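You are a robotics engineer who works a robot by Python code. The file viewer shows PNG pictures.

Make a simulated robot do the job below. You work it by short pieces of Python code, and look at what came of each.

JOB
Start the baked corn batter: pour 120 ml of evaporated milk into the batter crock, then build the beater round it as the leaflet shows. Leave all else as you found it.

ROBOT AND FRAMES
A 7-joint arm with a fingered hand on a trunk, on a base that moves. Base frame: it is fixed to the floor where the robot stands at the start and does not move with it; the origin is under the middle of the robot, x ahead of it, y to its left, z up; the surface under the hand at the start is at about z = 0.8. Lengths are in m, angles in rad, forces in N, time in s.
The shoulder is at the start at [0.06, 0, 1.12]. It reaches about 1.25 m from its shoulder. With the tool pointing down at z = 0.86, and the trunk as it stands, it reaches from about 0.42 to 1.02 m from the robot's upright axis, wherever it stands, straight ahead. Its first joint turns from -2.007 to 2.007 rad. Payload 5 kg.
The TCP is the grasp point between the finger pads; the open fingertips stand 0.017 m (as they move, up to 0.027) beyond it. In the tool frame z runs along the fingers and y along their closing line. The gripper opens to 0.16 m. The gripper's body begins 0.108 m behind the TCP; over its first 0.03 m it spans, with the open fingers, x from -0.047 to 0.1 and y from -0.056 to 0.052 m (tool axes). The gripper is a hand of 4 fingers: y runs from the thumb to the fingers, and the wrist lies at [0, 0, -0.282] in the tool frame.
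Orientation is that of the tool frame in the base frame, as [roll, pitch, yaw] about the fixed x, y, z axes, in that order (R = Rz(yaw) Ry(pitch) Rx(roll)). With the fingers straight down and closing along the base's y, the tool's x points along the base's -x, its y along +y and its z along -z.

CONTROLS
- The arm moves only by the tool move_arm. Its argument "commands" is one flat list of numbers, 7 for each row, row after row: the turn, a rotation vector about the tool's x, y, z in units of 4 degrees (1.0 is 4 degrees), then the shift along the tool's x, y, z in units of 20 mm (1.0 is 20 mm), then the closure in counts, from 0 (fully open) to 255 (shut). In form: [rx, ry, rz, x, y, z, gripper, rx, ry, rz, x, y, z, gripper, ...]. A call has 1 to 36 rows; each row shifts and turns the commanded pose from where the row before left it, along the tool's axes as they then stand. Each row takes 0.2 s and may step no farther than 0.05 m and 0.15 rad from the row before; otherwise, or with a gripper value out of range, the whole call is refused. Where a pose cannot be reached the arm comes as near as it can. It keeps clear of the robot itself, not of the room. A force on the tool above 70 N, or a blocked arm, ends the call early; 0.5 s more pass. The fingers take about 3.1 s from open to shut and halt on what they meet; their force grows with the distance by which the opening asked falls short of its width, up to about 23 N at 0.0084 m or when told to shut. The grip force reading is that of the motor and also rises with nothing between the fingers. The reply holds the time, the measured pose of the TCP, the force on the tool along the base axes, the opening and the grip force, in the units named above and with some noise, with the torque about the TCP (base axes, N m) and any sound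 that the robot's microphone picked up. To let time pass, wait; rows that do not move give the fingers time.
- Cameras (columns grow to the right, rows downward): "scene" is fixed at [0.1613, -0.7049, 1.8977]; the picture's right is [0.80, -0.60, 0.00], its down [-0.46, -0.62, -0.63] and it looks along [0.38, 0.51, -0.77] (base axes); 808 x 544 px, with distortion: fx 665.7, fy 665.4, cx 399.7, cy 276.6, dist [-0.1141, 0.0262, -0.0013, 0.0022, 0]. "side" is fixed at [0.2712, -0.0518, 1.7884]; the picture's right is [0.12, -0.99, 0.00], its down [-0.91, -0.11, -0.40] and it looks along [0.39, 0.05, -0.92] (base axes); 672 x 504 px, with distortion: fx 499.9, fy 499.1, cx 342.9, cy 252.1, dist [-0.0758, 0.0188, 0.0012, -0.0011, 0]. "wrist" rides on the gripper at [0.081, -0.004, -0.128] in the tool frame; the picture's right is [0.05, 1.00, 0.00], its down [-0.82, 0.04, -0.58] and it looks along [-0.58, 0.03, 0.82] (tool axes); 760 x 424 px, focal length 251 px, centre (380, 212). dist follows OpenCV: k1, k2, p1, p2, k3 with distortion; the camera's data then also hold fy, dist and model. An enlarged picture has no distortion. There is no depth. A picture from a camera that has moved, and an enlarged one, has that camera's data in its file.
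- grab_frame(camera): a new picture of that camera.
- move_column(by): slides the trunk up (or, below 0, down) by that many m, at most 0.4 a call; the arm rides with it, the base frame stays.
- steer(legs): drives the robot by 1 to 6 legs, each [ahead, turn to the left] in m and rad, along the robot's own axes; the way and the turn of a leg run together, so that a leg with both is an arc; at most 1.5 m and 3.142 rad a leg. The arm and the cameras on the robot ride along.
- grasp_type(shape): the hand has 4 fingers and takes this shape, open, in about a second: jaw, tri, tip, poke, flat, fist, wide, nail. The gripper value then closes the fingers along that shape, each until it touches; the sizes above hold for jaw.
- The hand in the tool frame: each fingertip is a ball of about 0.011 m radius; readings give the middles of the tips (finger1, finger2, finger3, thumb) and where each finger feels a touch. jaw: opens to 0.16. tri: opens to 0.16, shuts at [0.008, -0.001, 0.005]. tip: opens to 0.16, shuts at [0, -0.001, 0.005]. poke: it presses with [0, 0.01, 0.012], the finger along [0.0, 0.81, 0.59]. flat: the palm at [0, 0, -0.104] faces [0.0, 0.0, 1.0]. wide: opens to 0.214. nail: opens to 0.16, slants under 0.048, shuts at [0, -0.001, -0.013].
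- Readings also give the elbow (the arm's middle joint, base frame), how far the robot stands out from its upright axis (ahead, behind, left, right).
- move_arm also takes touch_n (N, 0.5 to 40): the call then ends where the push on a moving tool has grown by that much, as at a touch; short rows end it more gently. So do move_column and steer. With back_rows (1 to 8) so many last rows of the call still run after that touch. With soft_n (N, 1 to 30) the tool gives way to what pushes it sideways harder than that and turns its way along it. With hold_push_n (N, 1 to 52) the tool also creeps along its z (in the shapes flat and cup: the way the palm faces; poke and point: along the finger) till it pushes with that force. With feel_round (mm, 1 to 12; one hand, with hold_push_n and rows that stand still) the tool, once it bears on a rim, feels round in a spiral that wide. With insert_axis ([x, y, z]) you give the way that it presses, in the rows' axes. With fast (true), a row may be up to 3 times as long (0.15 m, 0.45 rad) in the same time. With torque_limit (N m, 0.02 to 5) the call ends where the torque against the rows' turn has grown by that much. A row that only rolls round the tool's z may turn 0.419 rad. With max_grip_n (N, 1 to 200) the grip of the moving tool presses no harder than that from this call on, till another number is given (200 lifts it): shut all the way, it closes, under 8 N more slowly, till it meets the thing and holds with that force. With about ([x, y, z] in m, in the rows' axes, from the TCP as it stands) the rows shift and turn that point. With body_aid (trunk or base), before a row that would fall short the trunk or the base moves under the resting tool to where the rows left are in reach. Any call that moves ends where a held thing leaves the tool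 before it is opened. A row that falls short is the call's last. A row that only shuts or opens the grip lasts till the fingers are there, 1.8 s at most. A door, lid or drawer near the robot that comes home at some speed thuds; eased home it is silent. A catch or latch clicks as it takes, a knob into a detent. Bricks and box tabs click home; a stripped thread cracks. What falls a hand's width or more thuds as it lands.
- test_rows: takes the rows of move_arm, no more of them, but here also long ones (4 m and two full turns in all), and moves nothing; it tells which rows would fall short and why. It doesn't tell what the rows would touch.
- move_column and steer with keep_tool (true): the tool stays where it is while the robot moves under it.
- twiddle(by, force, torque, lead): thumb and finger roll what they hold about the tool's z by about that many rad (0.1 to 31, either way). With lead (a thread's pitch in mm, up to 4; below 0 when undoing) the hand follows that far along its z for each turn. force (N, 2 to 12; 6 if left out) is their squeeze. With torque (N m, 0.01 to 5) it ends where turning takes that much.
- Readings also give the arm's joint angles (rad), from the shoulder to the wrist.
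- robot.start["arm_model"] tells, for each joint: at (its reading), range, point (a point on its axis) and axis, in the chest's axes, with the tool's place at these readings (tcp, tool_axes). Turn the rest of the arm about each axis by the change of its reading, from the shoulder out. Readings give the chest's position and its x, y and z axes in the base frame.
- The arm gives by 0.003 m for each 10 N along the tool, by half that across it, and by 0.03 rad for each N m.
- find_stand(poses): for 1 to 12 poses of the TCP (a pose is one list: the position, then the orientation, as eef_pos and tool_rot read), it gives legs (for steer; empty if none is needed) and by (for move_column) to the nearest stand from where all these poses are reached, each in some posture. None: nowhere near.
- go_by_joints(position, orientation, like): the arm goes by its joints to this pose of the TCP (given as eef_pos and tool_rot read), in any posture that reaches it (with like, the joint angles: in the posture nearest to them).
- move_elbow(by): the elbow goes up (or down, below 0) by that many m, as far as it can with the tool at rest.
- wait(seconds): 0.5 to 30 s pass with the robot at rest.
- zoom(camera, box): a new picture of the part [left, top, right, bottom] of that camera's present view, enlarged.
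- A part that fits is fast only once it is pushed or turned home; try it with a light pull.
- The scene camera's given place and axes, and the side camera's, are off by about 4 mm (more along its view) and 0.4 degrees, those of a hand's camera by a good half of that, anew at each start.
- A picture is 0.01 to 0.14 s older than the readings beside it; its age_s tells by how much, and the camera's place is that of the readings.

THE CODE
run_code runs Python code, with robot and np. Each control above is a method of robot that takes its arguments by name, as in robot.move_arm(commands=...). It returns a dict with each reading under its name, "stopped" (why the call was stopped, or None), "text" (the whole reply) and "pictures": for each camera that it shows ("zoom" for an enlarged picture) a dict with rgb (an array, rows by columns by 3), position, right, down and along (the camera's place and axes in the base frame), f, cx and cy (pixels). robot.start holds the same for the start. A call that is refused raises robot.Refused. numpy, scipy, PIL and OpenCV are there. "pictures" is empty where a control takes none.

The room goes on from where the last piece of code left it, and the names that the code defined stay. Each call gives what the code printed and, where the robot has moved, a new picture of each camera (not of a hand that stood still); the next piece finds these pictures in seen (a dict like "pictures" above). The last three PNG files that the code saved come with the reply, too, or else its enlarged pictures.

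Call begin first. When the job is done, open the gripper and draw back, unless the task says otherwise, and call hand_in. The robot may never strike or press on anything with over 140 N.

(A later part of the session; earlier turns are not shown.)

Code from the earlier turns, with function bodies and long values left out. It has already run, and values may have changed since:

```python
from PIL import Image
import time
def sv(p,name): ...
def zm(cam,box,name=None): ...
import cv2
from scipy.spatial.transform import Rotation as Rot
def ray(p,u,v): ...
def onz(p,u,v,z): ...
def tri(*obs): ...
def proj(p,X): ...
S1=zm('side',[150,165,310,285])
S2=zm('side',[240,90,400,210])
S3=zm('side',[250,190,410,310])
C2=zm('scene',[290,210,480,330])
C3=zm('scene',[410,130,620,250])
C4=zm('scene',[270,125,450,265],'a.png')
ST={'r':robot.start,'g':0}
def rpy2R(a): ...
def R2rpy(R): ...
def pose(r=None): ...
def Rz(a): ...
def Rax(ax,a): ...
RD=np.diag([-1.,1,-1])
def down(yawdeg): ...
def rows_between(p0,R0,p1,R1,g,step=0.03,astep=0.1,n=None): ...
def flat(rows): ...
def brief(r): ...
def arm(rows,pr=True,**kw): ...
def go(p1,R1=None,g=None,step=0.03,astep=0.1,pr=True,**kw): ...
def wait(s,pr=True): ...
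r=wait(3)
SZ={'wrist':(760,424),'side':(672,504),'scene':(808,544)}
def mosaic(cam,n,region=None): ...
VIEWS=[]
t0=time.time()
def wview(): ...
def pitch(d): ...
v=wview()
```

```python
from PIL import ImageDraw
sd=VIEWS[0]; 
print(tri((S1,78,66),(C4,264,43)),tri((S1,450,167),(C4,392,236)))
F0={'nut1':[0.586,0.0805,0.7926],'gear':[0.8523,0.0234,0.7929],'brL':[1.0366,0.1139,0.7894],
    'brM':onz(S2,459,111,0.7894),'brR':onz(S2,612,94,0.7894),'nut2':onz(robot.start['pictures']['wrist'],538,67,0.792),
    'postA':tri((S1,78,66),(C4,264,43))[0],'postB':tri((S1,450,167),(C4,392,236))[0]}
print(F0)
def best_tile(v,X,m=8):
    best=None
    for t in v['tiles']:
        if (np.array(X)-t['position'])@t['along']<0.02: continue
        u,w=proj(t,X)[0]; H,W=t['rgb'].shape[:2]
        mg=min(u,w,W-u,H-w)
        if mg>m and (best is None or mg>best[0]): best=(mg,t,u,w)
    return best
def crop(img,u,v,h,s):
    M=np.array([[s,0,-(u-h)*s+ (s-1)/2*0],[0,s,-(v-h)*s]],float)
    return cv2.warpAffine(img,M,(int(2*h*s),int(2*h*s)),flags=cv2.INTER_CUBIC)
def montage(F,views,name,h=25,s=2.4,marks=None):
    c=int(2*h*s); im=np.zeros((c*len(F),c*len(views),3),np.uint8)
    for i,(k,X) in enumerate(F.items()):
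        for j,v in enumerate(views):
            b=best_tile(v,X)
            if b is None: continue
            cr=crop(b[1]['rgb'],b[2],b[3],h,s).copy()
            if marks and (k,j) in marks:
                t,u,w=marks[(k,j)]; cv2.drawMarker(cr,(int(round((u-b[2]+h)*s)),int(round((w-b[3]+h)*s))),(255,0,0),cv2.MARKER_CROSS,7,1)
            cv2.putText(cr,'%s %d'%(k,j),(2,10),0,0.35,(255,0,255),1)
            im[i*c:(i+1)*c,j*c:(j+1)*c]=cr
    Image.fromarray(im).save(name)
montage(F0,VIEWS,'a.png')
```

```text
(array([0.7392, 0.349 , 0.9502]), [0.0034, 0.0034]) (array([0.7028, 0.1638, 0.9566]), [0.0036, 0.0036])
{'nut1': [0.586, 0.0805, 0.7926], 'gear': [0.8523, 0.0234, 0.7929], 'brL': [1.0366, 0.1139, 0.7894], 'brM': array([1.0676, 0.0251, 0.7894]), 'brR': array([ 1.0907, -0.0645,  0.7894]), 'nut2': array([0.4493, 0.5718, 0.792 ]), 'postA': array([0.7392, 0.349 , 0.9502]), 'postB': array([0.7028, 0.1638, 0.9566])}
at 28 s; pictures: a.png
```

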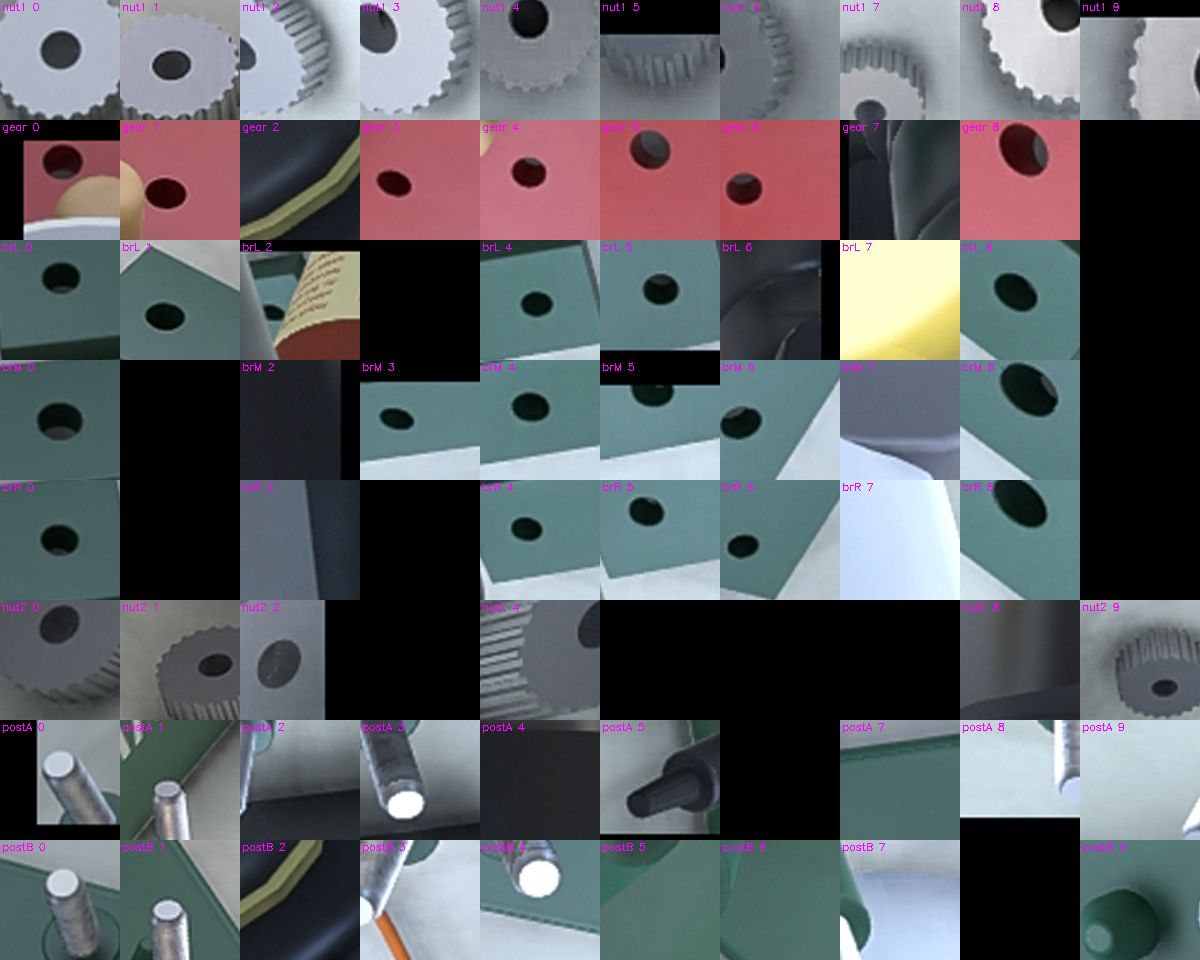

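```python
from scipy.optimize import least_squares
def picks(F,views,P,h=25,s=2.4):
    c=int(2*h*s); out={}; keys=list(F)
    for (x,y) in P:
        i=int(y//c); j=int(x//c); b=best_tile(views[j],F[keys[i]])
        out[(keys[i],j)]=(b[1],b[2]-h+(x-j*c)/s,b[3]-h+(y-i*c)/s)
    return out
OBS=picks(F0,VIEWS,[(61,50),(171,65),(529,18),(869,112),(1061,12),(63,161),(166,193),(394,183),(529,172),(650,150),(744,189),(1024,150),
 (61,278),(165,316),(537,304),(661,289),(1016,292),(60,421),(397,419),(531,407),(741,423),(1029,389),(60,540),(526,529),(646,511),(743,546),
 (59,624),(215,664),(279,664),(1164,688),(59,765),(168,790),(405,804),(63,883),(168,910),(539,878)])
CAL={'side':np.zeros(6),'scene':np.zeros(6),'wrist':np.zeros(6)}
def corr(p,cam,c=None):
    c=CAL[cam] if c is None else c
    A=np.stack([p['right'],p['down'],p['along']],1); U,_,Vt=np.linalg.svd(A); A=U@Vt
    A2=A@Rot.from_rotvec(c[:3]).as_matrix()
    q=dict(p); q['position']=np.array(p['position'])+A@c[3:6]; q['right'],q['down'],q['along']=A2.T
    return q
def BA(OBS,F,pr=True):
    keys=list(F); cams=['side','scene','wrist']; nv=len(VIEWS)
    def unpack(x): return {c:x[6*i:6*i+6] for i,c in enumerate(cams)},x[18:18+6*nv].reshape(nv,6),x[18+6*nv:].reshape(-1,3)
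    def res(x,det=False):
        C,V,X=unpack(x); r=[]
        for (k,j),(t,u,v) in OBS.items():
            cam=VIEWS[j]['cam']; q=corr(t,cam,C[cam]+(V[j] if cam=='wrist' else 0))
            r+=list((proj(q,X[keys.index(k)])[0]-[u,v])/0.7)
        if det: return np.array(r).reshape(-1,2)*0.7
        for c in cams:
            sc=0.6 if c=='wrist' else 1
            r+=list(C[c][:3]/(0.007*sc))+list(C[c][3:]/(0.004*sc))
        r+=list((V[:,:3]/0.0007).ravel())+list((V[:,3:]/0.0003).ravel())
        return np.array(r)
    x0=np.concatenate([np.zeros(18+6*nv),np.array([F[k] for k in keys],float).ravel()])
    s=least_squares(res,x0,loss='soft_l1',f_scale=2,x_scale=0.001)
    C,V,X=unpack(s.x); cov=np.linalg.pinv(s.jac.T@s.jac); sdv=np.sqrt(np.diag(cov))
    if pr:
        for i,c in enumerate(cams): print(c,np.degrees(C[c][:3]),C[c][3:]*1000,'sd',np.degrees(sdv[6*i:6*i+3]),sdv[6*i+3:6*i+6]*1000)
        e=res(s.x,True); print('rms',np.sqrt((e**2).mean()),[(k,e[i].round(1)) for i,k in enumerate(OBS) if np.abs(e[i]).max()>1.5])
        print('V',np.abs(V).max(0))
        for i,k in enumerate(keys): print(k,X[i],sdv[18+6*nv+3*i:18+6*nv+3*i+3]*1000)
    return C,V,dict(zip(keys,X))
C,V,F1=BA(OBS,F0)
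```

```text
side [-0.2452 -0.0511 -0.1053] [-1.5627  0.4918  4.4076] sd [0.1027 0.1077 0.1069] [1.9858 1.9987 2.2064]
scene [ 0.3243 -0.3403 -0.107 ] [ 2.6434 -0.6791 -5.7583] sd [0.1282 0.1036 0.118 ] [2.7375 3.169  2.9945]
wrist [ 0.0421 -0.0371 -0.0669] [ 0.3775  0.1296 -1.949 ] sd [0.0863 0.0883 0.1131] [0.7255 0.879  1.6862]
rms 0.273062787515134 []
V [0.0006 0.0008 0.0004 0.0003 0.0003 0.0001]
nut1 [0.5771 0.0792 0.812 ] [0.4305 0.4466 1.8886]
gear [0.8396 0.0238 0.8107] [0.6384 0.6135 2.1792]
brL [1.0198 0.1132 0.8084] [1.3433 0.796  2.6192]
brM [1.0431 0.0259 0.8081] [1.5808 0.9678 2.6825]
brR [ 1.0664 -0.0613  0.8079] [1.6182 1.1625 2.7058]
nut2 [0.4478 0.5586 0.815 ] [0.7277 0.9858 2.0294]
postA [0.7217 0.3371 0.9764] [0.8924 0.7515 1.9093]
postB [0.6902 0.1593 0.9765] [0.7141 0.5999 2.0306]
at 28 s; pictures: none, as the robot has not moved
```

```python
CAL.update(C)
_bt=best_tile
def best_tile(v,X,m=4):
    best=None
    for t in v['tiles']:
        q=corr(t,v['cam'])
        if (np.array(X)-q['position'])@q['along']<0.02: continue
        u,w=proj(q,X)[0]; H,W=t['rgb'].shape[:2]
        mg=min(u,w,W-u,H-w)
        if mg>m and (best is None or mg>best[0]): best=(mg,t,u,w)
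    return best
cs=lambda p:corr(p,'side'); cc=lambda p:corr(p,'scene'); cw=lambda p:corr(p,'wrist')
F2={k:F1[k] for k in ['postA','postB','nut2']}
F2['peg1']=tri((cs(S1),279,155),(cc(C4),382,248))[0]
F2['peg2']=tri((cs(S1),207,316),(cc(C4),237,298))[0]
F2['peg3']=tri((cs(S1),386,367),(cc(C4),300,403))[0]
F2['peg4']=onz(cc(C4),452,349,F2['peg3'][2])
F2['pin']=tri((cs(S2),476,177),(cc(C3),355,376))[0]
print(F2)
montage(F2,VIEWS,'a.png')
```

```text
{'postA': array([0.7217, 0.3371, 0.9764]), 'postB': array([0.6902, 0.1593, 0.9765]), 'nut2': array([0.4478, 0.5586, 0.815 ]), 'peg1': array([0.7596, 0.2858, 0.8357]), 'peg2': array([0.6656, 0.3021, 0.8349]), 'peg3': array([0.6491, 0.2071, 0.834 ]), 'peg4': array([0.7447, 0.1907, 0.834 ]), 'pin': array([0.9815, 0.0096, 0.8309])}
at 28 s; pictures: a.png
```

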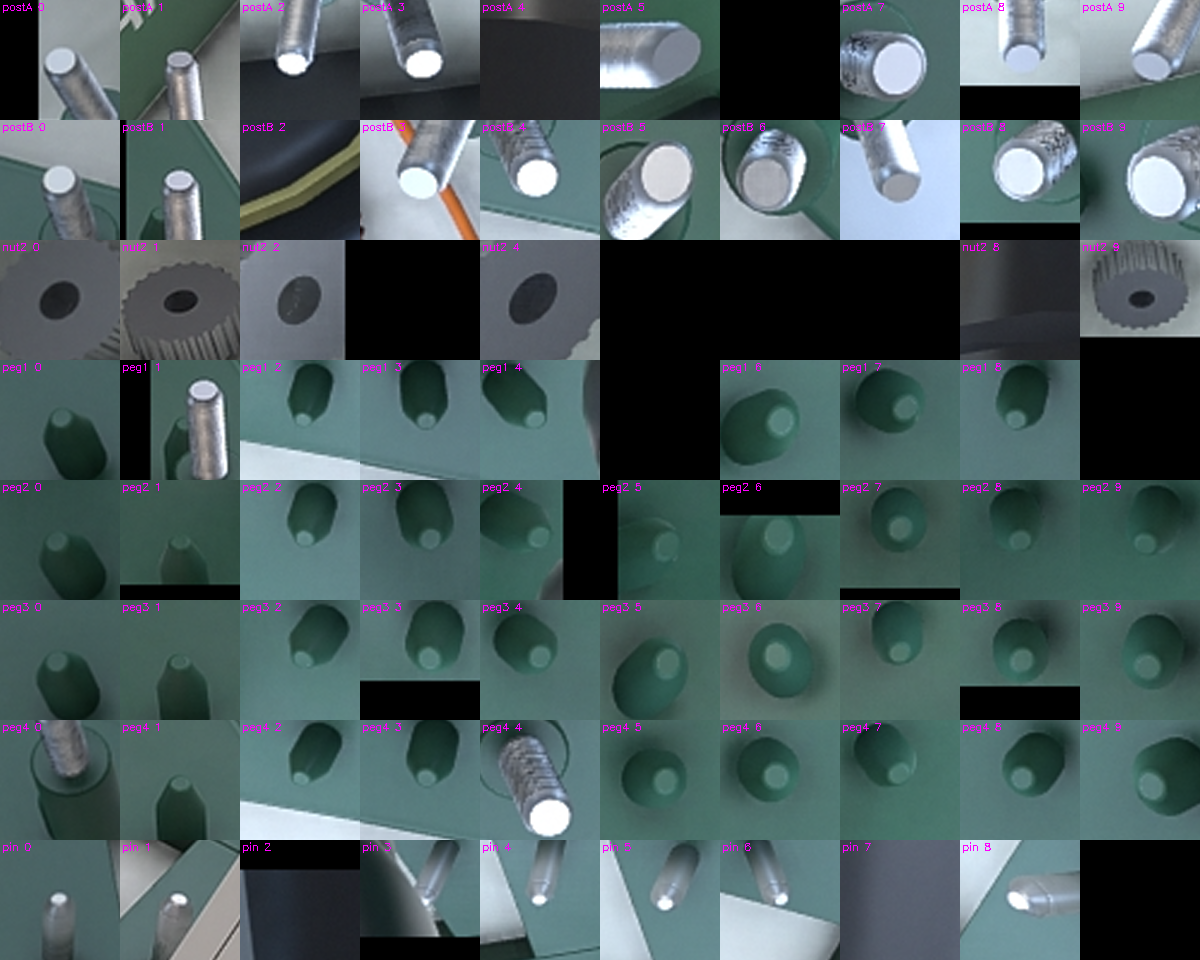

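```python
O2=picks(F2,VIEWS,[(61,61),(180,60),(293,64),(423,64),(676,51),(897,67),(1022,58),(1151,66),
(59,179),(179,181),(417,183),(537,178),(667,172),(764,181),(900,186),(1020,173),(1158,186),
(59,300),(181,301),(299,300),(533,299),(1141,299),
(62,418),(303,419),(426,421),(537,419),(780,421),(905,407),(1016,420),
(57,540),(181,542),(305,539),(429,539),(540,536),(666,546),(778,536),(900,529),(1019,540),(1144,543),
(57,661),(180,662),(303,659),(429,659),(540,657),(667,663),(777,656),(900,652),(1021,660),(1147,666),
(179,782),(301,779),(426,778),(664,778),(776,776),(900,773),(1020,778),(1151,785),
(59,899),(179,899),(540,899),(665,904),(781,900),(1018,900)])
OBS.update(O2); FA=dict(F1); FA.update(F2)
C,V,FF=BA(OBS,FA); CAL.update(C)
pegs=np.array([FF['peg%d'%i] for i in (1,2,3,4)])
print('peg centre',pegs.mean(0),np.linalg.norm(pegs-pegs.mean(0),axis=1),'post mid',(FF['postA']+FF['postB'])/2,np.linalg.norm(FF['postA']-FF['postB']),np.linalg.norm(FF['brL']-FF['brR']))
print(V[2:,:3]*1000,V[2:,3:]*1000)
```

```text
side [-0.2135 -0.073  -0.0953] [-1.1571  1.3603  3.5863] sd [0.081  0.0855 0.0857] [1.5612 1.6539 1.8797]
scene [ 0.1905 -0.282  -0.1163] [ 0.8307 -4.2248 -8.4036] sd [0.1114 0.0865 0.0824] [2.2945 2.8421 2.7486]
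wrist [ 0.0293 -0.0425 -0.0228] [ 0.2698  0.1091 -2.2953] sd [0.038  0.05   0.0796] [0.2924 0.7044 1.3168]
rms 0.31232616433753485 [(('nut1', 8), array([ 0.7, -1.5]))]
V [0.0006 0.0007 0.0011 0.0007 0.0004 0.0003]
nut1 [0.5766 0.0793 0.8126] [0.3808 0.3813 1.5466]
gear [0.8393 0.0238 0.8111] [0.5585 0.473  1.6189]
brL [1.0197 0.1131 0.8087] [1.0741 0.6277 1.8317]
brM [1.0429 0.0258 0.8085] [1.3375 0.7498 1.9748]
brR [ 1.0661 -0.0614  0.8083] [1.4217 0.9103 1.9918]
nut2 [0.4476 0.5599 0.8136] [0.6073 0.8475 1.622 ]
postA [0.7204 0.3362 0.9785] [0.298  0.2965 1.4159]
postB [0.6891 0.1589 0.9784] [0.2383 0.2214 1.4197]
peg1 [0.7611 0.2868 0.8332] [0.3777 0.3257 1.5491]
peg2 [0.6658 0.3035 0.8332] [0.2794 0.2934 1.4795]
peg3 [0.6488 0.2081 0.833 ] [0.2471 0.2478 1.4766]
peg4 [0.7443 0.1912 0.8333] [0.3148 0.2778 1.5224]
pin [0.9816 0.0099 0.8313] [0.8665 0.6328 1.6716]
peg centre [0.705  0.2474 0.8332] [0.0686 0.0685 0.0686 0.0686] post mid [0.7048 0.2475 0.9785] 0.18000166026851522 0.1806335954235109
[[ 0.2773  0.6983  0.2603]
 [ 0.2825 -0.5434 -0.3403]
 [-0.5763  0.6458 -0.0244]
 [ 0.4551 -0.6018 -0.1448]
 [ 0.1501  0.0861  1.0972]
 [-0.5223 -0.3731  0.2748]
 [-0.2256  0.5693 -0.3747]
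 [ 0.1286 -0.4462 -0.584 ]] [[ 0.2644 -0.0849 -0.0362]
 [-0.3182 -0.1627  0.107 ]
 [ 0.3982  0.0527  0.0847]
 [-0.481  -0.3345  0.013 ]
 [ 0.5421 -0.0129  0.0829]
 [-0.2044  0.3594  0.2006]
 [ 0.4159  0.3365 -0.2295]
 [-0.7302 -0.1082 -0.2837]]
at 28 s; pictures: none, as the robot has not moved
```

```python
from scipy.ndimage import map_coordinates, gaussian_filter
def look(cam,X,half,name=None,maxzoom=6):
    p=corr(robot.grab_frame(camera=cam)['pictures'][cam],cam)
    u,v=proj(p,X)[0]; d=(np.array(X)-p['position'])@p['along']
    W,H=SZ[cam]; hh=max(half*p['f']/d,H/maxzoom/2); hh=min(hh,H/2); hw=hh*W/H
    u=np.clip(u,hw,W-hw); v=np.clip(v,hh,H-hh)
    q=corr(zm(cam,[u-hw,v-hh,u+hw,v+hh],name),cam); return q
def circ(c,r,n=90,ax=None,a0=0,a1=360):
    t=np.radians(np.linspace(a0,a1,n,endpoint=(a1-a0<360)))
    if ax is None: e1,e2=np.array([1.,0,0]),np.array([0,1.,0])
    else:
        ax=np.array(ax,float)/np.linalg.norm(ax); e1=np.cross(ax,[0,1,0] if abs(ax[1])<.9 else [1,0,0]); e1/=np.linalg.norm(e1); e2=np.cross(ax,e1)
    return np.array(c)+r*(np.cos(t)[:,None]*e1+np.sin(t)[:,None]*e2)
def overlay(p,sets,name=None,cols=[(255,0,0),(0,200,255),(255,0,255),(255,160,0),(0,255,0)],rad=0):
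    im=p['rgb'].copy()
    for i,S in enumerate(sets):
        for u,v in proj(p,S):
            if abs(u)<5000 and abs(v)<5000: cv2.circle(im,(int(round(u)),int(round(v))),rad if len(np.atleast_2d(S))>10 else 2,cols[i%len(cols)],-1)
    if name: Image.fromarray(im).save(name)
    return im
def fitc(obs,x0):
    # obs: list of (pic,[(u,v),...]); horizontal circle
    def res(x):
        r=[]
        for p,pts in obs:
            for u,v in pts:
                P=onz(p,u,v,x[2]); r.append(np.hypot(P[0]-x[0],P[1]-x[1])-x[3])
        return np.array(r)
    s=least_squares(res,x0,x_scale=0.001); return s.x,np.sqrt((s.fun**2).mean())
print('crock outer rim',fitc([(cs(S3),[(259,135),(523,130),(391,15),(391,252)]),(cc(C2),[(370,172),(629,176),(499,79),(499,271)])],[0.7,0,0.92,0.06]))
print('crock inner rim',fitc([(cs(S3),[(272,135),(510,130),(391,26),(391,241)]),(cc(C2),[(382,172),(616,176),(499,87),(499,261)])],[0.7,0,0.92,0.06]))
go([0.5,0.4,1.08],down(60)@pitch(5))
wait(0.6)
cw1=look('wrist',[0.52,0.57,0.87],0.08,'a.png')
cc1=look('scene',[0.52,0.57,0.87],0.08,'b.png')
bw1=look('wrist',[0.55,0.44,0.88],0.1,'c.png')
```

```text
crock outer rim (array([0.701 , 0.0006, 0.923 , 0.0608]), np.float64(6.435085373838326e-05))
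crock inner rim (array([0.7006, 0.0005, 0.9236, 0.0549]), np.float64(0.00017710691218358472))
t=30.3 pos=[0.4989 0.3989 1.0801] rpy=[-180.    -5.3 -120.1] F=[0.0, -0.5, 0.5] M=[-0.02, 0.02, 0.0] w=0.1601 gf=0.1 | joints allow a turn about the tool's z of: [5.934, -2.094]
t=30.9 pos=[0.4979 0.3996 1.0799] rpy=[-180.    -5.2 -119.8] F=[0.2, 0.5, -0.1] M=[-0.02, -0.03, -0.01] w=0.1601 gf=0.0 | mean force: [0.14, 0.08, -0.02]
at 31 s; pictures: scene, wrist, side, a.png, b.png, c.png
```

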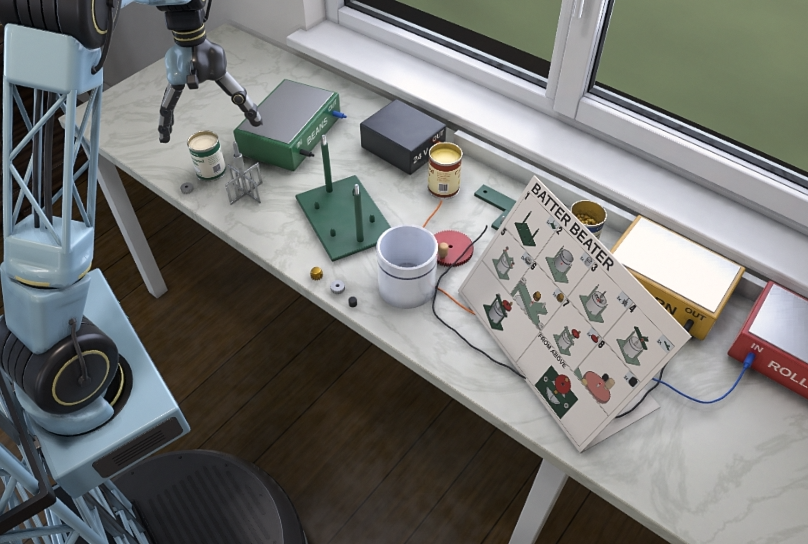

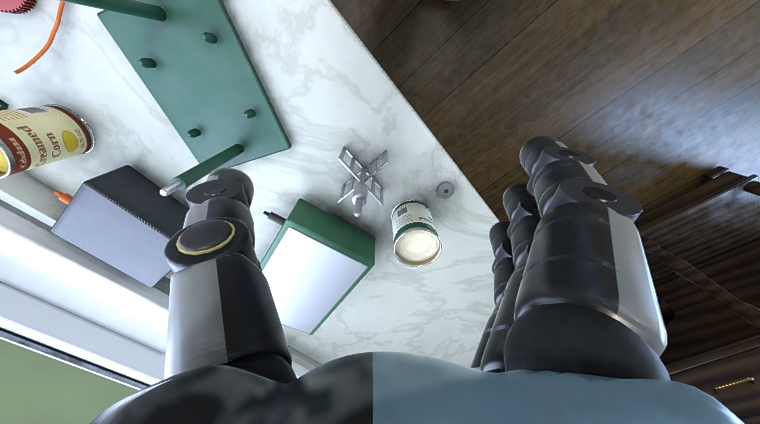

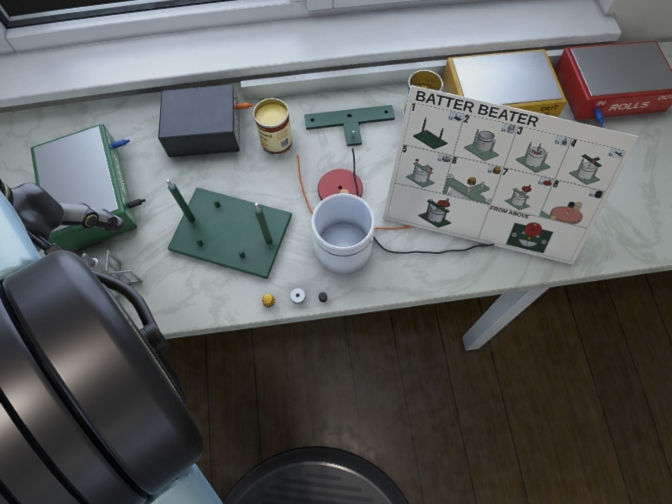

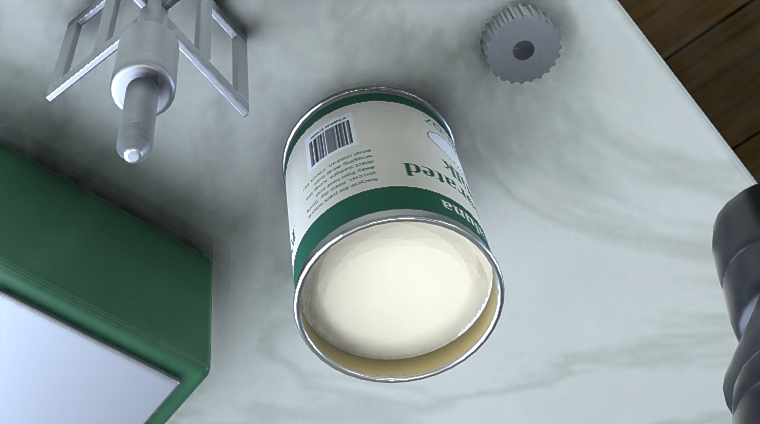

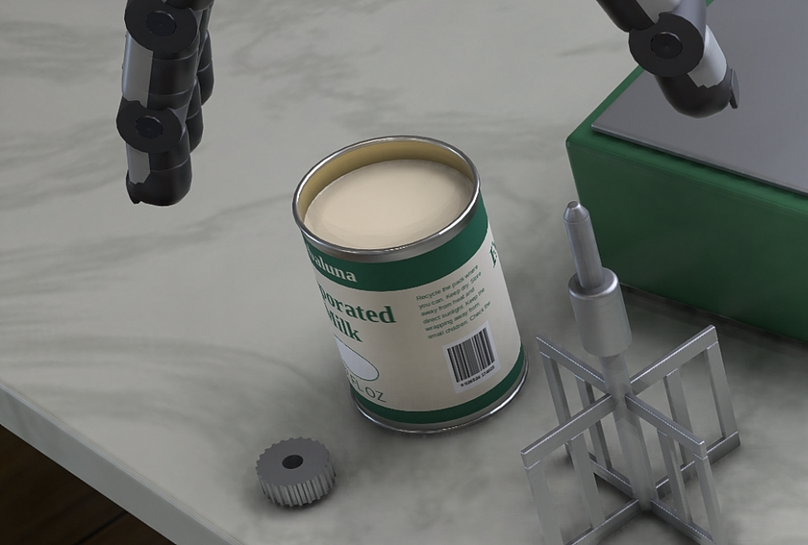

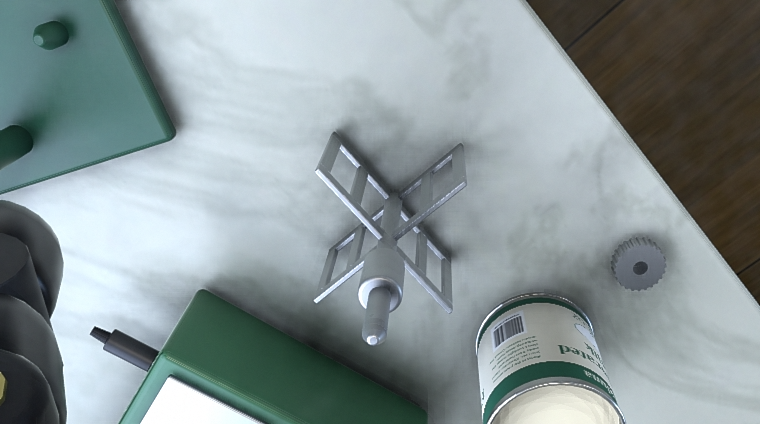

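```python
xo,e=fitc([(cw1,[(294,300),(504,295),(400,216),(390,382)]),(cc1,[(293,205),(481,185),(400,136),(370,256)])],[0.52,0.57,0.9,0.037]); print('can rim',xo,e)
print('milk',fitc([(cw1,[(390,359),(340,349),(450,339),(480,310)]),(cc1,[(400,159),(340,176),(450,167),(312,203)])],[0.52,0.57,0.89,0.036]))
print('can bottom',fitc([(cw1,[(370,86),(310,108),(430,102)]),(cc1,[(420,433),(470,423),(510,397),(365,414)])],[0.52,0.57,0.8,0.037]))
bt=tri((cw1,131,155),(cc1,573,205),(bw1,372,340)); print('beater top',bt)
bt=bt[0]
def zaxis(p,u,v,c):
    # point on vertical line through c closest to the ray; returns z, distance
    o,d=ray(p,u,v); t=((np.array(c[:2])-o[:2])@d[:2])/(d[:2]@d[:2]); P=o+t*d; return round(P[2],4),round(float(np.linalg.norm(P[:2]-c[:2])),4)
for n,uv in dict(collar_top_L=(569,286),collar_top_R=(619,277),collar_bot_L=(582,346),collar_bot_R=(631,337),shaft_L=(565,222),shaft_R=(589,218),cross=(620,392),bottom=(645,503),lowshaft=(604,368)).items(): print(n,zaxis(cc1,*uv,bt))
print('blade',tri((cc1,713,326),(bw1,316,301)),tri((cc1,522,453),(bw1,466,183)),tri((cc1,537,336),(bw1,451,312)))
CAN=xo.copy()
overlay(cc1,[circ(xo[:3],xo[3]),circ([xo[0],xo[1],0.801],xo[3])],'a.png')
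# green box, leaflet, others
for n,(a,b) in dict(gboxFL=((235,133),(31,148)),gboxNear=((292,152),(48,237))).items(): pass
P0=robot.start['pictures']; s0=cs(P0['side']); c0=cc(P0['scene'])
print('leaflet TL',tri((s0,411,86),(c0,534,176)),'TR',tri((s0,637,136),(c0,692,336)),'BL',tri((s0,384,219),(c0,457,291)),'BR',tri((s0,573,264),(c0,581,452)))
print('table edge',onz(s0,200,332,0.8),onz(s0,650,273,0.8),onz(c0,75,106,0.8))
print('gbox',onz(cc(C4),149,182,0.8),tri((cc(C4),138,80),(s0,127,213)),onz(cc1,566,143,0.86))
print('corn can',fitc([(cs(S2),[(58,97),(207,97),(133,37),(133,157)]),(cc(C3),[(72,134),(200,134),(136,95),(136,177)])],[0.98,0.17,0.9,0.037]))
```

```text
can rim [0.5267 0.5924 0.8952 0.0387] 0.0005589551661088876
milk (array([0.5264, 0.5901, 0.8877, 0.0355]), np.float64(0.0002566695342402733))
can bottom (array([0.5248, 0.5876, 0.8014, 0.0371]), np.float64(0.00043426886716259235))
beater top (array([0.5598, 0.4622, 0.9583]), [0.0, 0.0, 0.0])
collar_top_L (np.float64(0.9202), 0.0091)
collar_top_R (np.float64(0.9197), 0.0107)
collar_bot_L (np.float64(0.8894), 0.0099)
collar_bot_R (np.float64(0.8889), 0.0098)
shaft_L (np.float64(0.9511), 0.0045)
shaft_R (np.float64(0.9508), 0.0048)
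cross (np.float64(0.862), 0.0003)
bottom (np.float64(0.8005), 0.0007)
lowshaft (np.float64(0.876), 0.0036)
blade (array([0.6093, 0.4739, 0.8632]), [0.0005, 0.0005]) (array([0.51  , 0.4512, 0.8637]), [0.0005, 0.0005]) (array([0.5482, 0.5122, 0.8632]), [0.0002, 0.0002])
leaflet TL (array([ 0.9241, -0.0995,  1.063 ]), [0.0001, 0.0001]) TR (array([ 0.8675, -0.5146,  1.0621]), [0.0004, 0.0004]) BL (array([ 0.7721, -0.0807,  0.8092]), [0.0008, 0.0008]) BR (array([ 0.7171, -0.4941,  0.8051]), [0.0002, 0.0002])
table edge [0.4797 0.265  0.8   ] [ 0.7182 -0.6667  0.8   ] [0.3314 1.0956 0.8   ]
gbox [0.6932 0.4606 0.8   ] (array([0.683 , 0.4371, 0.9011]), [0.0034, 0.0034]) [0.6185 0.6232 0.86  ]
corn can (array([0.9527, 0.1883, 0.9101, 0.0386]), np.float64(0.0004894390372431151))
at 31 s; pictures: a.png
```

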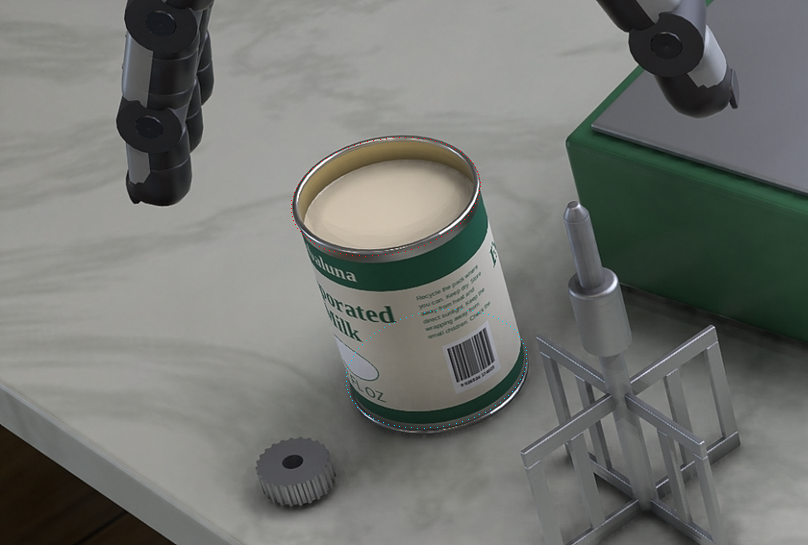

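```python
def grip(g,n=1,pr=True,**kw): return arm([[0,0,0,0,0,0,g]]*n,pr=pr,**kw)
JAW={}
for g in [40,80,110,140,170,200,230]:
    r=grip(g,3,False); JAW[g]=(r['gripper_width'],np.array(r['fingertips'])); print(g,r['gripper_width'],r['fingertips'],r['gripper_force'])
r=grip(60,3)
def side_R(az,pit):
    # tool z points along azimuth az, pitched down by pit; tool x up
    a,p=np.radians([az,pit]); z=np.array([np.cos(a)*np.cos(p),np.sin(a)*np.cos(p),-np.sin(p)]); y=np.array([-np.sin(a),np.cos(a),0]); x=np.cross(y,z)
    return np.stack([x,y,z],1)
print(side_R(0,90),side_R(0,20))
def test(poses,start=None):
    p,R=start or pose(); rows=[]
    for p1,R1 in poses:
        rows+=rows_between(p,R,np.array(p1,float),R1,ST['g'],0.15,0.4); p,R=np.array(p1,float),R1
    t=robot.test_rows(commands=flat(rows))['text']; print(len(rows),t)
```

```text
40 0.1331 [[0.0296, 0.0764, 0.0056], [-0.0007, 0.0776, 0.0056], [-0.0307, 0.0767, 0.006], [-0.0003, -0.0794, 0.0045]] 0.1
80 0.1063 [[0.0302, 0.0648, 0.0073], [-0.0006, 0.0645, 0.0078], [-0.0299, 0.0638, 0.0068], [-0.0001, -0.067, 0.0039]] 0.0
110 0.0902 [[0.0304, 0.0554, 0.0053], [-0.0003, 0.0561, 0.0059], [-0.0297, 0.0555, 0.0059], [0.0006, -0.0575, 0.004]] 0.0
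140 0.0718 [[0.0298, 0.0465, 0.0057], [-0.0003, 0.0465, 0.0065], [-0.03, 0.0472, 0.0057], [0.0005, -0.048, 0.0034]] 0.1
170 0.0527 [[0.0299, 0.0362, 0.0059], [-0.0003, 0.0373, 0.0061], [-0.03, 0.0368, 0.0056], [-0.0001, -0.0391, 0.0044]] 0.1
200 0.0343 [[0.0298, 0.0281, 0.0067], [0.0003, 0.0283, 0.007], [-0.0301, 0.0282, 0.0069], [-0.0001, -0.0287, 0.0043]] 0.0
230 0.0143 [[0.0295, 0.0178, 0.0069], [-0.0001, 0.0183, 0.0066], [-0.0296, 0.0181, 0.0065], [0.0, -0.0185, 0.0043]] 0.1
t=45.2 pos=[0.498  0.3996 1.0799] rpy=[-180.    -5.2 -119.8] F=[0.1, -0.2, 0.2] M=[0.01, 0.0, 0.0] w=0.1220 gf=0.1 | mean force: [0.03, 0.04, 0.0] | joints allow a turn about the tool's z of: [5.934, -2.094]
[[-1. -0.  0.]
 [ 0.  1.  0.]
 [-0.  0. -1.]] [[-0.342  -0.      0.9397]
 [ 0.      1.      0.    ]
 [-0.9397  0.     -0.342 ]]
at 45 s; pictures: scene, wrist, side
```

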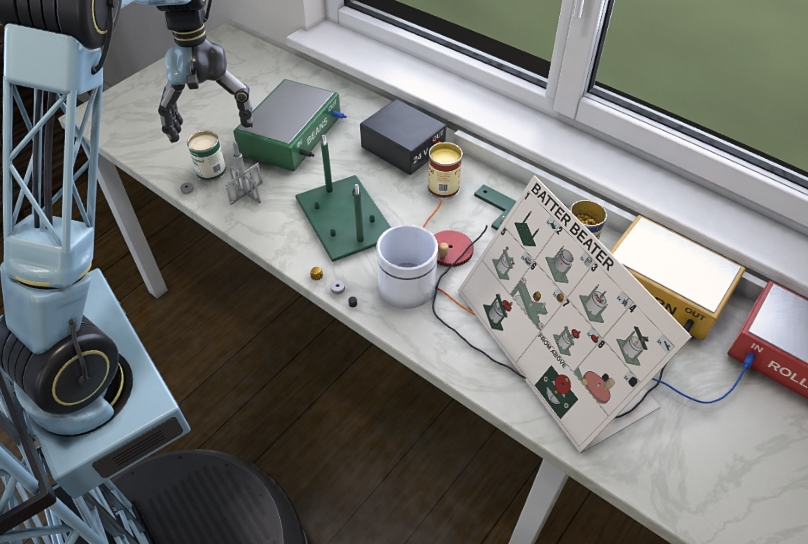

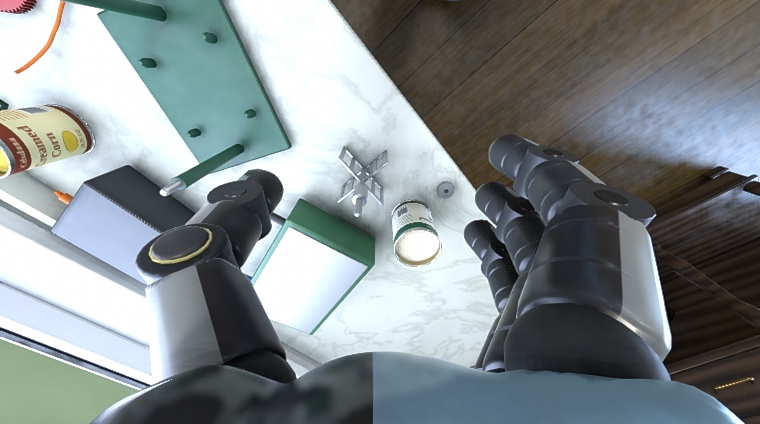

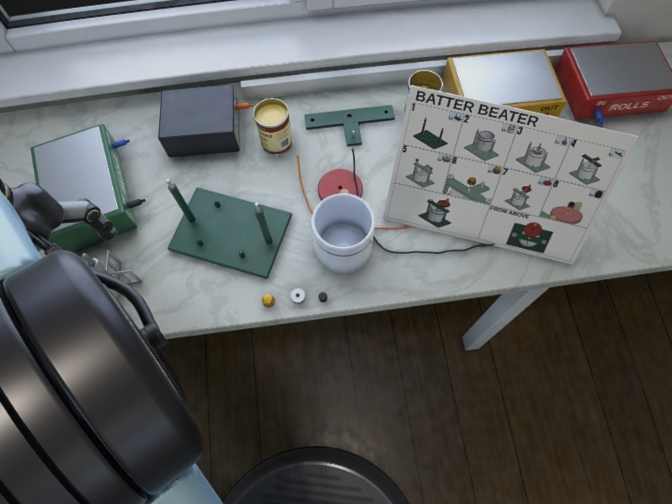

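```python
AM=robot.start['arm_model']; Q0=np.array(AM['at']); QR=np.array(AM['range']); PT=np.array(AM['point']); AX=np.array(AM['axis'])
def fk(q,chest=None,allp=False):
    ch=np.array(ST['r']['chest position']) if chest is None else np.array(chest)
    R=np.eye(3); t=np.zeros(3); pts=[]
    for i in range(7):
        pts.append(R@PT[i]+t+ch)
        Ri=Rot.from_rotvec(AX[i]/np.linalg.norm(AX[i])*(q[i]-Q0[i])).as_matrix()
        t=t+R@(PT[i]-Ri@PT[i]); R=R@Ri
    p=R@np.array(AM['tcp'])+t+ch; Rt=R@np.array(AM['tool_axes']).T
    return (p,Rt,np.array(pts)) if allp else (p,Rt)
print(fk(ST['r']['joint angles']),pose())
def ik(p,R,q0,chest=None,w=0.002):
    def res(q):
        a,b=fk(q,chest); return np.concatenate([a-p,0.3*Rot.from_matrix(b@R.T).as_rotvec(),w*(q-q0)])
    s=least_squares(res,np.clip(q0,QR[:,0]+0.03,QR[:,1]-0.03),bounds=(QR[:,0]+0.02,QR[:,1]-0.02))
    return s.x,np.linalg.norm(s.fun[:6])
FL=Rz(np.pi)
q=np.array(ST['r']['joint angles'])
for flip in (0,1):
    F_=FL if flip else np.eye(3)
    print('flip',flip)
    qq=q.copy()
    path=[([0.45,0.6,1.05],down(90)),([0.42,0.62,1.0],side_R(-15,50)@F_),([0.44,0.61,0.89],side_R(-15,20)@F_),([0.526,0.59,0.858],side_R(-15,20)@F_),([0.526,0.59,1.06],side_R(-15,20)@F_),([0.6,0.3,1.06],side_R(-25,20)@F_),([0.64,0.03,1.0],side_R(-35,20)@F_),([0.65,0.03,0.97],side_R(-35,45)@F_),([0.65,0.03,0.96],side_R(-35,70)@F_)]
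    pp,RR=pose()
    for p1,R1 in path:
        rv=Rot.from_matrix(RR.T@R1).as_rotvec()
        for s_ in np.linspace(0,1,6)[1:]:
            qq,e=ik(pp+(np.array(p1)-pp)*s_,RR@Rot.from_rotvec(rv*s_).as_matrix(),qq)
        pp,RR=np.array(p1),R1
        print(qq.round(2),round(e,4),fk(qq,allp=True)[2][[3,5]].round(2).tolist())
    test(path)
```

```text
(array([0.4979, 0.4   , 1.0806]), array([[-0.4935, -0.8687, -0.0435],
       [-0.8652,  0.4954, -0.0775],
       [ 0.0889, -0.0006, -0.996 ]])) (array([0.498 , 0.3996, 1.0799]), array([[-0.495 , -0.8677, -0.0447],
       [-0.8641,  0.497 , -0.0791],
       [ 0.0909, -0.0006, -0.9959]]))
flip 0
[-0.53  0.64  0.69  1.55 -0.44  1.11 -1.82] 0.0 [[0.33, 0.19, 1.5], [0.45, 0.6, 1.33]]
[-1.28  0.62  0.02  1.7  -0.87  1.02  0.55] 0.0 [[0.15, 0.31, 1.5], [0.25, 0.67, 1.22]]
[-1.53  0.97 -0.2   1.69 -1.21  1.18  1.02] 0.0 [[0.08, 0.44, 1.37], [0.18, 0.68, 0.99]]
[-1.44  1.03 -0.25  1.67 -1.3   1.07  1.04] 0.0 [[0.13, 0.45, 1.34], [0.27, 0.66, 0.95]]
[-1.45  0.71 -0.26  1.72 -1.25  1.15  0.78] 0.0 [[0.11, 0.36, 1.47], [0.27, 0.66, 1.16]]
[-1.31  0.5  -0.43  2.21 -1.5   0.99  1.06] 0.0 [[0.15, 0.26, 1.54], [0.36, 0.41, 1.16]]
[-0.99  0.57 -0.58  2.45 -2.    0.87  1.52] 0.0 [[0.25, 0.24, 1.52], [0.42, 0.18, 1.1]]
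[-0.87  0.44 -0.62  2.34 -1.71  0.38  1.02] 0.0 [[0.24, 0.17, 1.56], [0.49, 0.14, 1.17]]
[-0.18  0.35 -0.01  2.16 -0.59  0.44 -0.28] 0.0 [[0.27, 0.04, 1.57], [0.57, 0.09, 1.22]]
20 every row is in reach
fingertips at the last pose, as now bent (base frame): [[0.671, 0.104, 0.945], [0.694, 0.088, 0.955], [0.717, 0.072, 0.965], [0.609, -0.031, 0.956]]
flip 1
[-0.53  0.64  0.69  1.55 -0.44  1.11 -1.82] 0.0 [[0.33, 0.19, 1.5], [0.45, 0.6, 1.33]]
[-0.87  0.71  0.61  1.7  -1.18  1.27 -2.43] 0.0 [[0.27, 0.28, 1.48], [0.25, 0.67, 1.22]]
[-1.14  0.99  0.34  1.69 -1.52  1.53 -2.05] 0.0 [[0.23, 0.41, 1.36], [0.18, 0.68, 0.99]]
[-1.05  1.04  0.29  1.67 -1.62  1.43 -2.05] 0.0 [[0.27, 0.4, 1.34], [0.27, 0.66, 0.95]]
[-1.01  0.73  0.35  1.72 -1.52  1.46 -2.31] 0.0 [[0.24, 0.32, 1.47], [0.27, 0.66, 1.16]]
[-0.74  0.47  0.23  2.21 -1.62  1.27 -2.08] 0.0 [[0.25, 0.19, 1.55], [0.36, 0.41, 1.16]]
[-0.44  0.49  0.02  2.45 -2.    1.14 -1.77] 0.0 [[0.31, 0.12, 1.54], [0.42, 0.18, 1.1]]
[-0.3   0.37  0.02  2.34 -1.72  0.62 -2.19] 0.0 [[0.27, 0.07, 1.57], [0.49, 0.14, 1.17]]
[ 0.59  0.51  0.9   2.16 -1.13  0.73 -2.98] 0.0001 [[0.3, -0.12, 1.54], [0.57, 0.09, 1.22]]
19 every row is in reach
fingertips at the last pose, as now bent (base frame): [[0.633, -0.046, 0.965], [0.61, -0.03, 0.955], [0.587, -0.014, 0.944], [0.694, 0.09, 0.957]]
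at 45 s; pictures: scene, wrist, side
```

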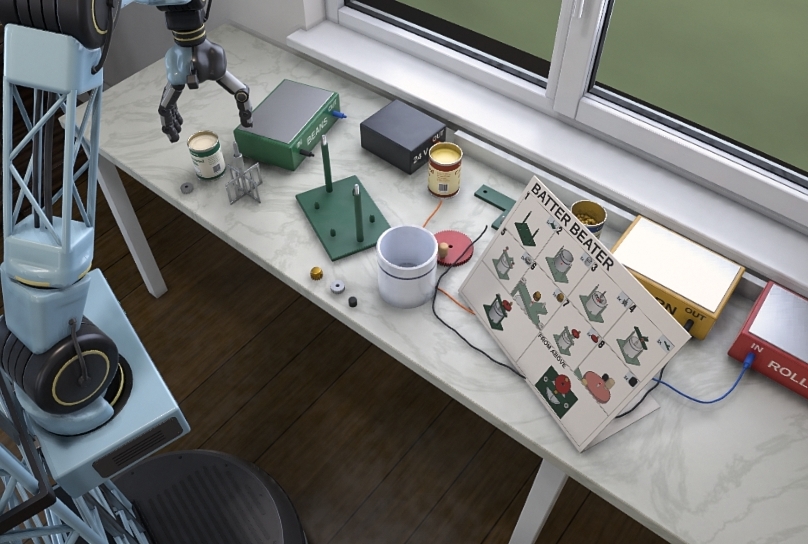

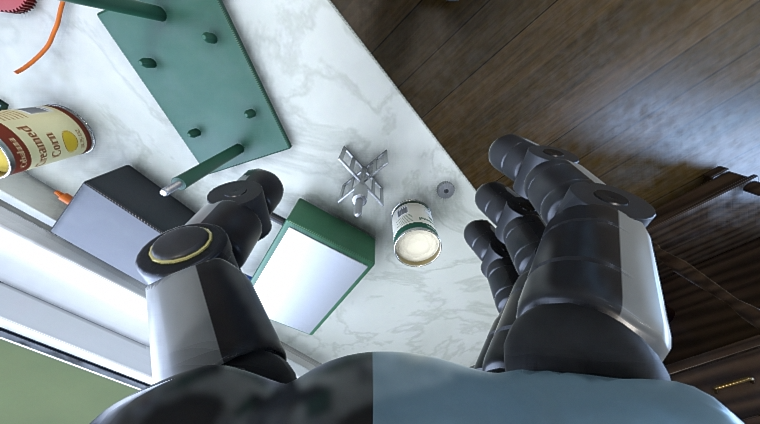

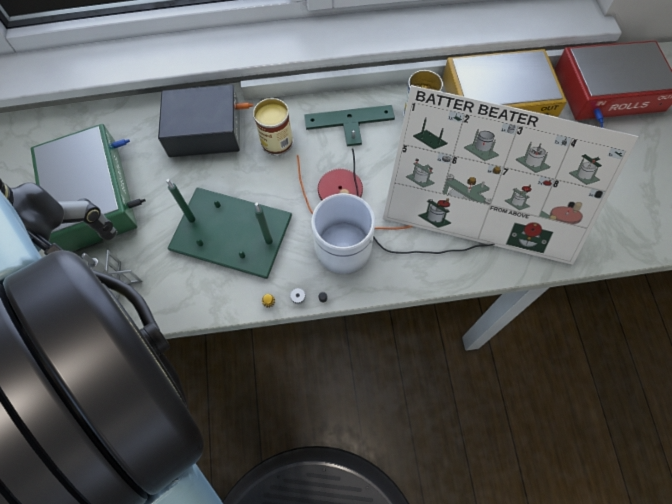

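```python
def smooth(p1,R1=None,g=None,T=None,v=0.1,w=0.35,pr=True,**kw):
    p0,R0=pose(); p1=np.array(p1,float)
    if R1 is None: R1=R0
    if g is None: g=ST['g']
    rv=Rot.from_matrix(R0.T@R1).as_rotvec()
    if T is None: T=max(np.linalg.norm(p1-p0)/v,np.linalg.norm(rv)/w,0.6)*1.57
    n=min(36,int(np.ceil(T/0.2))); s=(1-np.cos(np.pi*np.arange(n+1)/n))/2
    rows=[]
    for i in range(n):
        Ri=R0@Rot.from_rotvec(rv*s[i]).as_matrix()
        rows.append(list(rv*(s[i+1]-s[i])/np.radians(4))+list(Ri.T@(p1-p0)*(s[i+1]-s[i])/0.02)+[g])
    return arm(rows,pr=pr,**kw)
RG=side_R(-15,20)@FL
go([0.45,0.6,1.05],down(90))
go([0.42,0.62,1.0],side_R(-15,50)@FL)
PC=np.array([0.5258,0.590,0.858])
smooth(PC-0.095*RG[:,2]+[0,0,0.01],RG,g=50)
for i in range(4): wait(10)
print(ST['r']['joint angles'])
cw2=look('wrist',[0.526,0.59,0.86],0.07,'a.png')
cs2=look('side',[0.526,0.59,0.86],0.07,'b.png')
```

```text
t=47.1 pos=[0.4508 0.5994 1.0515] rpy=[-180.    -0.1  -90. ] F=[0.5, 0.1, -1.2] M=[0.03, -0.03, 0.01] w=0.1220 gf=0.0 | joints allow a turn about the tool's z of: [5.934, -1.571]
t=50.6 pos=[0.422  0.6223 0.9991] rpy=[-179.6  -40.2  -15.4] F=[-0.3, -0.2, -0.4] M=[0.02, 0.01, -0.01] w=0.1220 gf=0.1 | joints allow a turn about the tool's z of: [5.934, -0.524]
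t=53.5 pos=[0.4386 0.6118 0.9004] rpy=[-179.7  -70.   -15.5] F=[-0.2, -1.1, 0.3] M=[0.01, 0.03, 0.01] w=0.1264 gf=0.1 | joints allow a turn about the tool's z of: [5.061, -0.873]
t=63.5 pos=[0.4386 0.6118 0.9003] rpy=[-179.7  -70.   -15.5] F=[-0.4, -0.4, 0.1] M=[-0.02, -0.01, -0.02] w=0.1264 gf=0.1 | mean force: [-0.03, 0.03, 0.03]
t=73.5 pos=[0.4386 0.6118 0.9003] rpy=[-179.7  -70.   -15.5] F=[-0.2, 0.0, 0.4] M=[0.03, 0.01, 0.0] w=0.1264 gf=0.0 | mean force: [0.09, -0.07, -0.01]
t=83.5 pos=[0.4386 0.6118 0.9003] rpy=[-179.7  -70.   -15.5] F=[0.1, -0.2, -0.1] M=[0.05, -0.01, 0.0] w=0.1264 gf=0.0 | mean force: [0.12, 0.15, -0.01]
t=93.5 pos=[0.4386 0.6118 0.9003] rpy=[-179.7  -70.   -15.5] F=[0.4, -0.4, -0.7] M=[-0.01, 0.01, -0.01] w=0.1264 gf=0.1 | mean force: [0.02, -0.07, 0.0]
[-1.138, 0.981, 0.351, 1.686, -1.513, 1.534, -2.063]
at 94 s; pictures: scene, wrist, side, a.png, b.png
```

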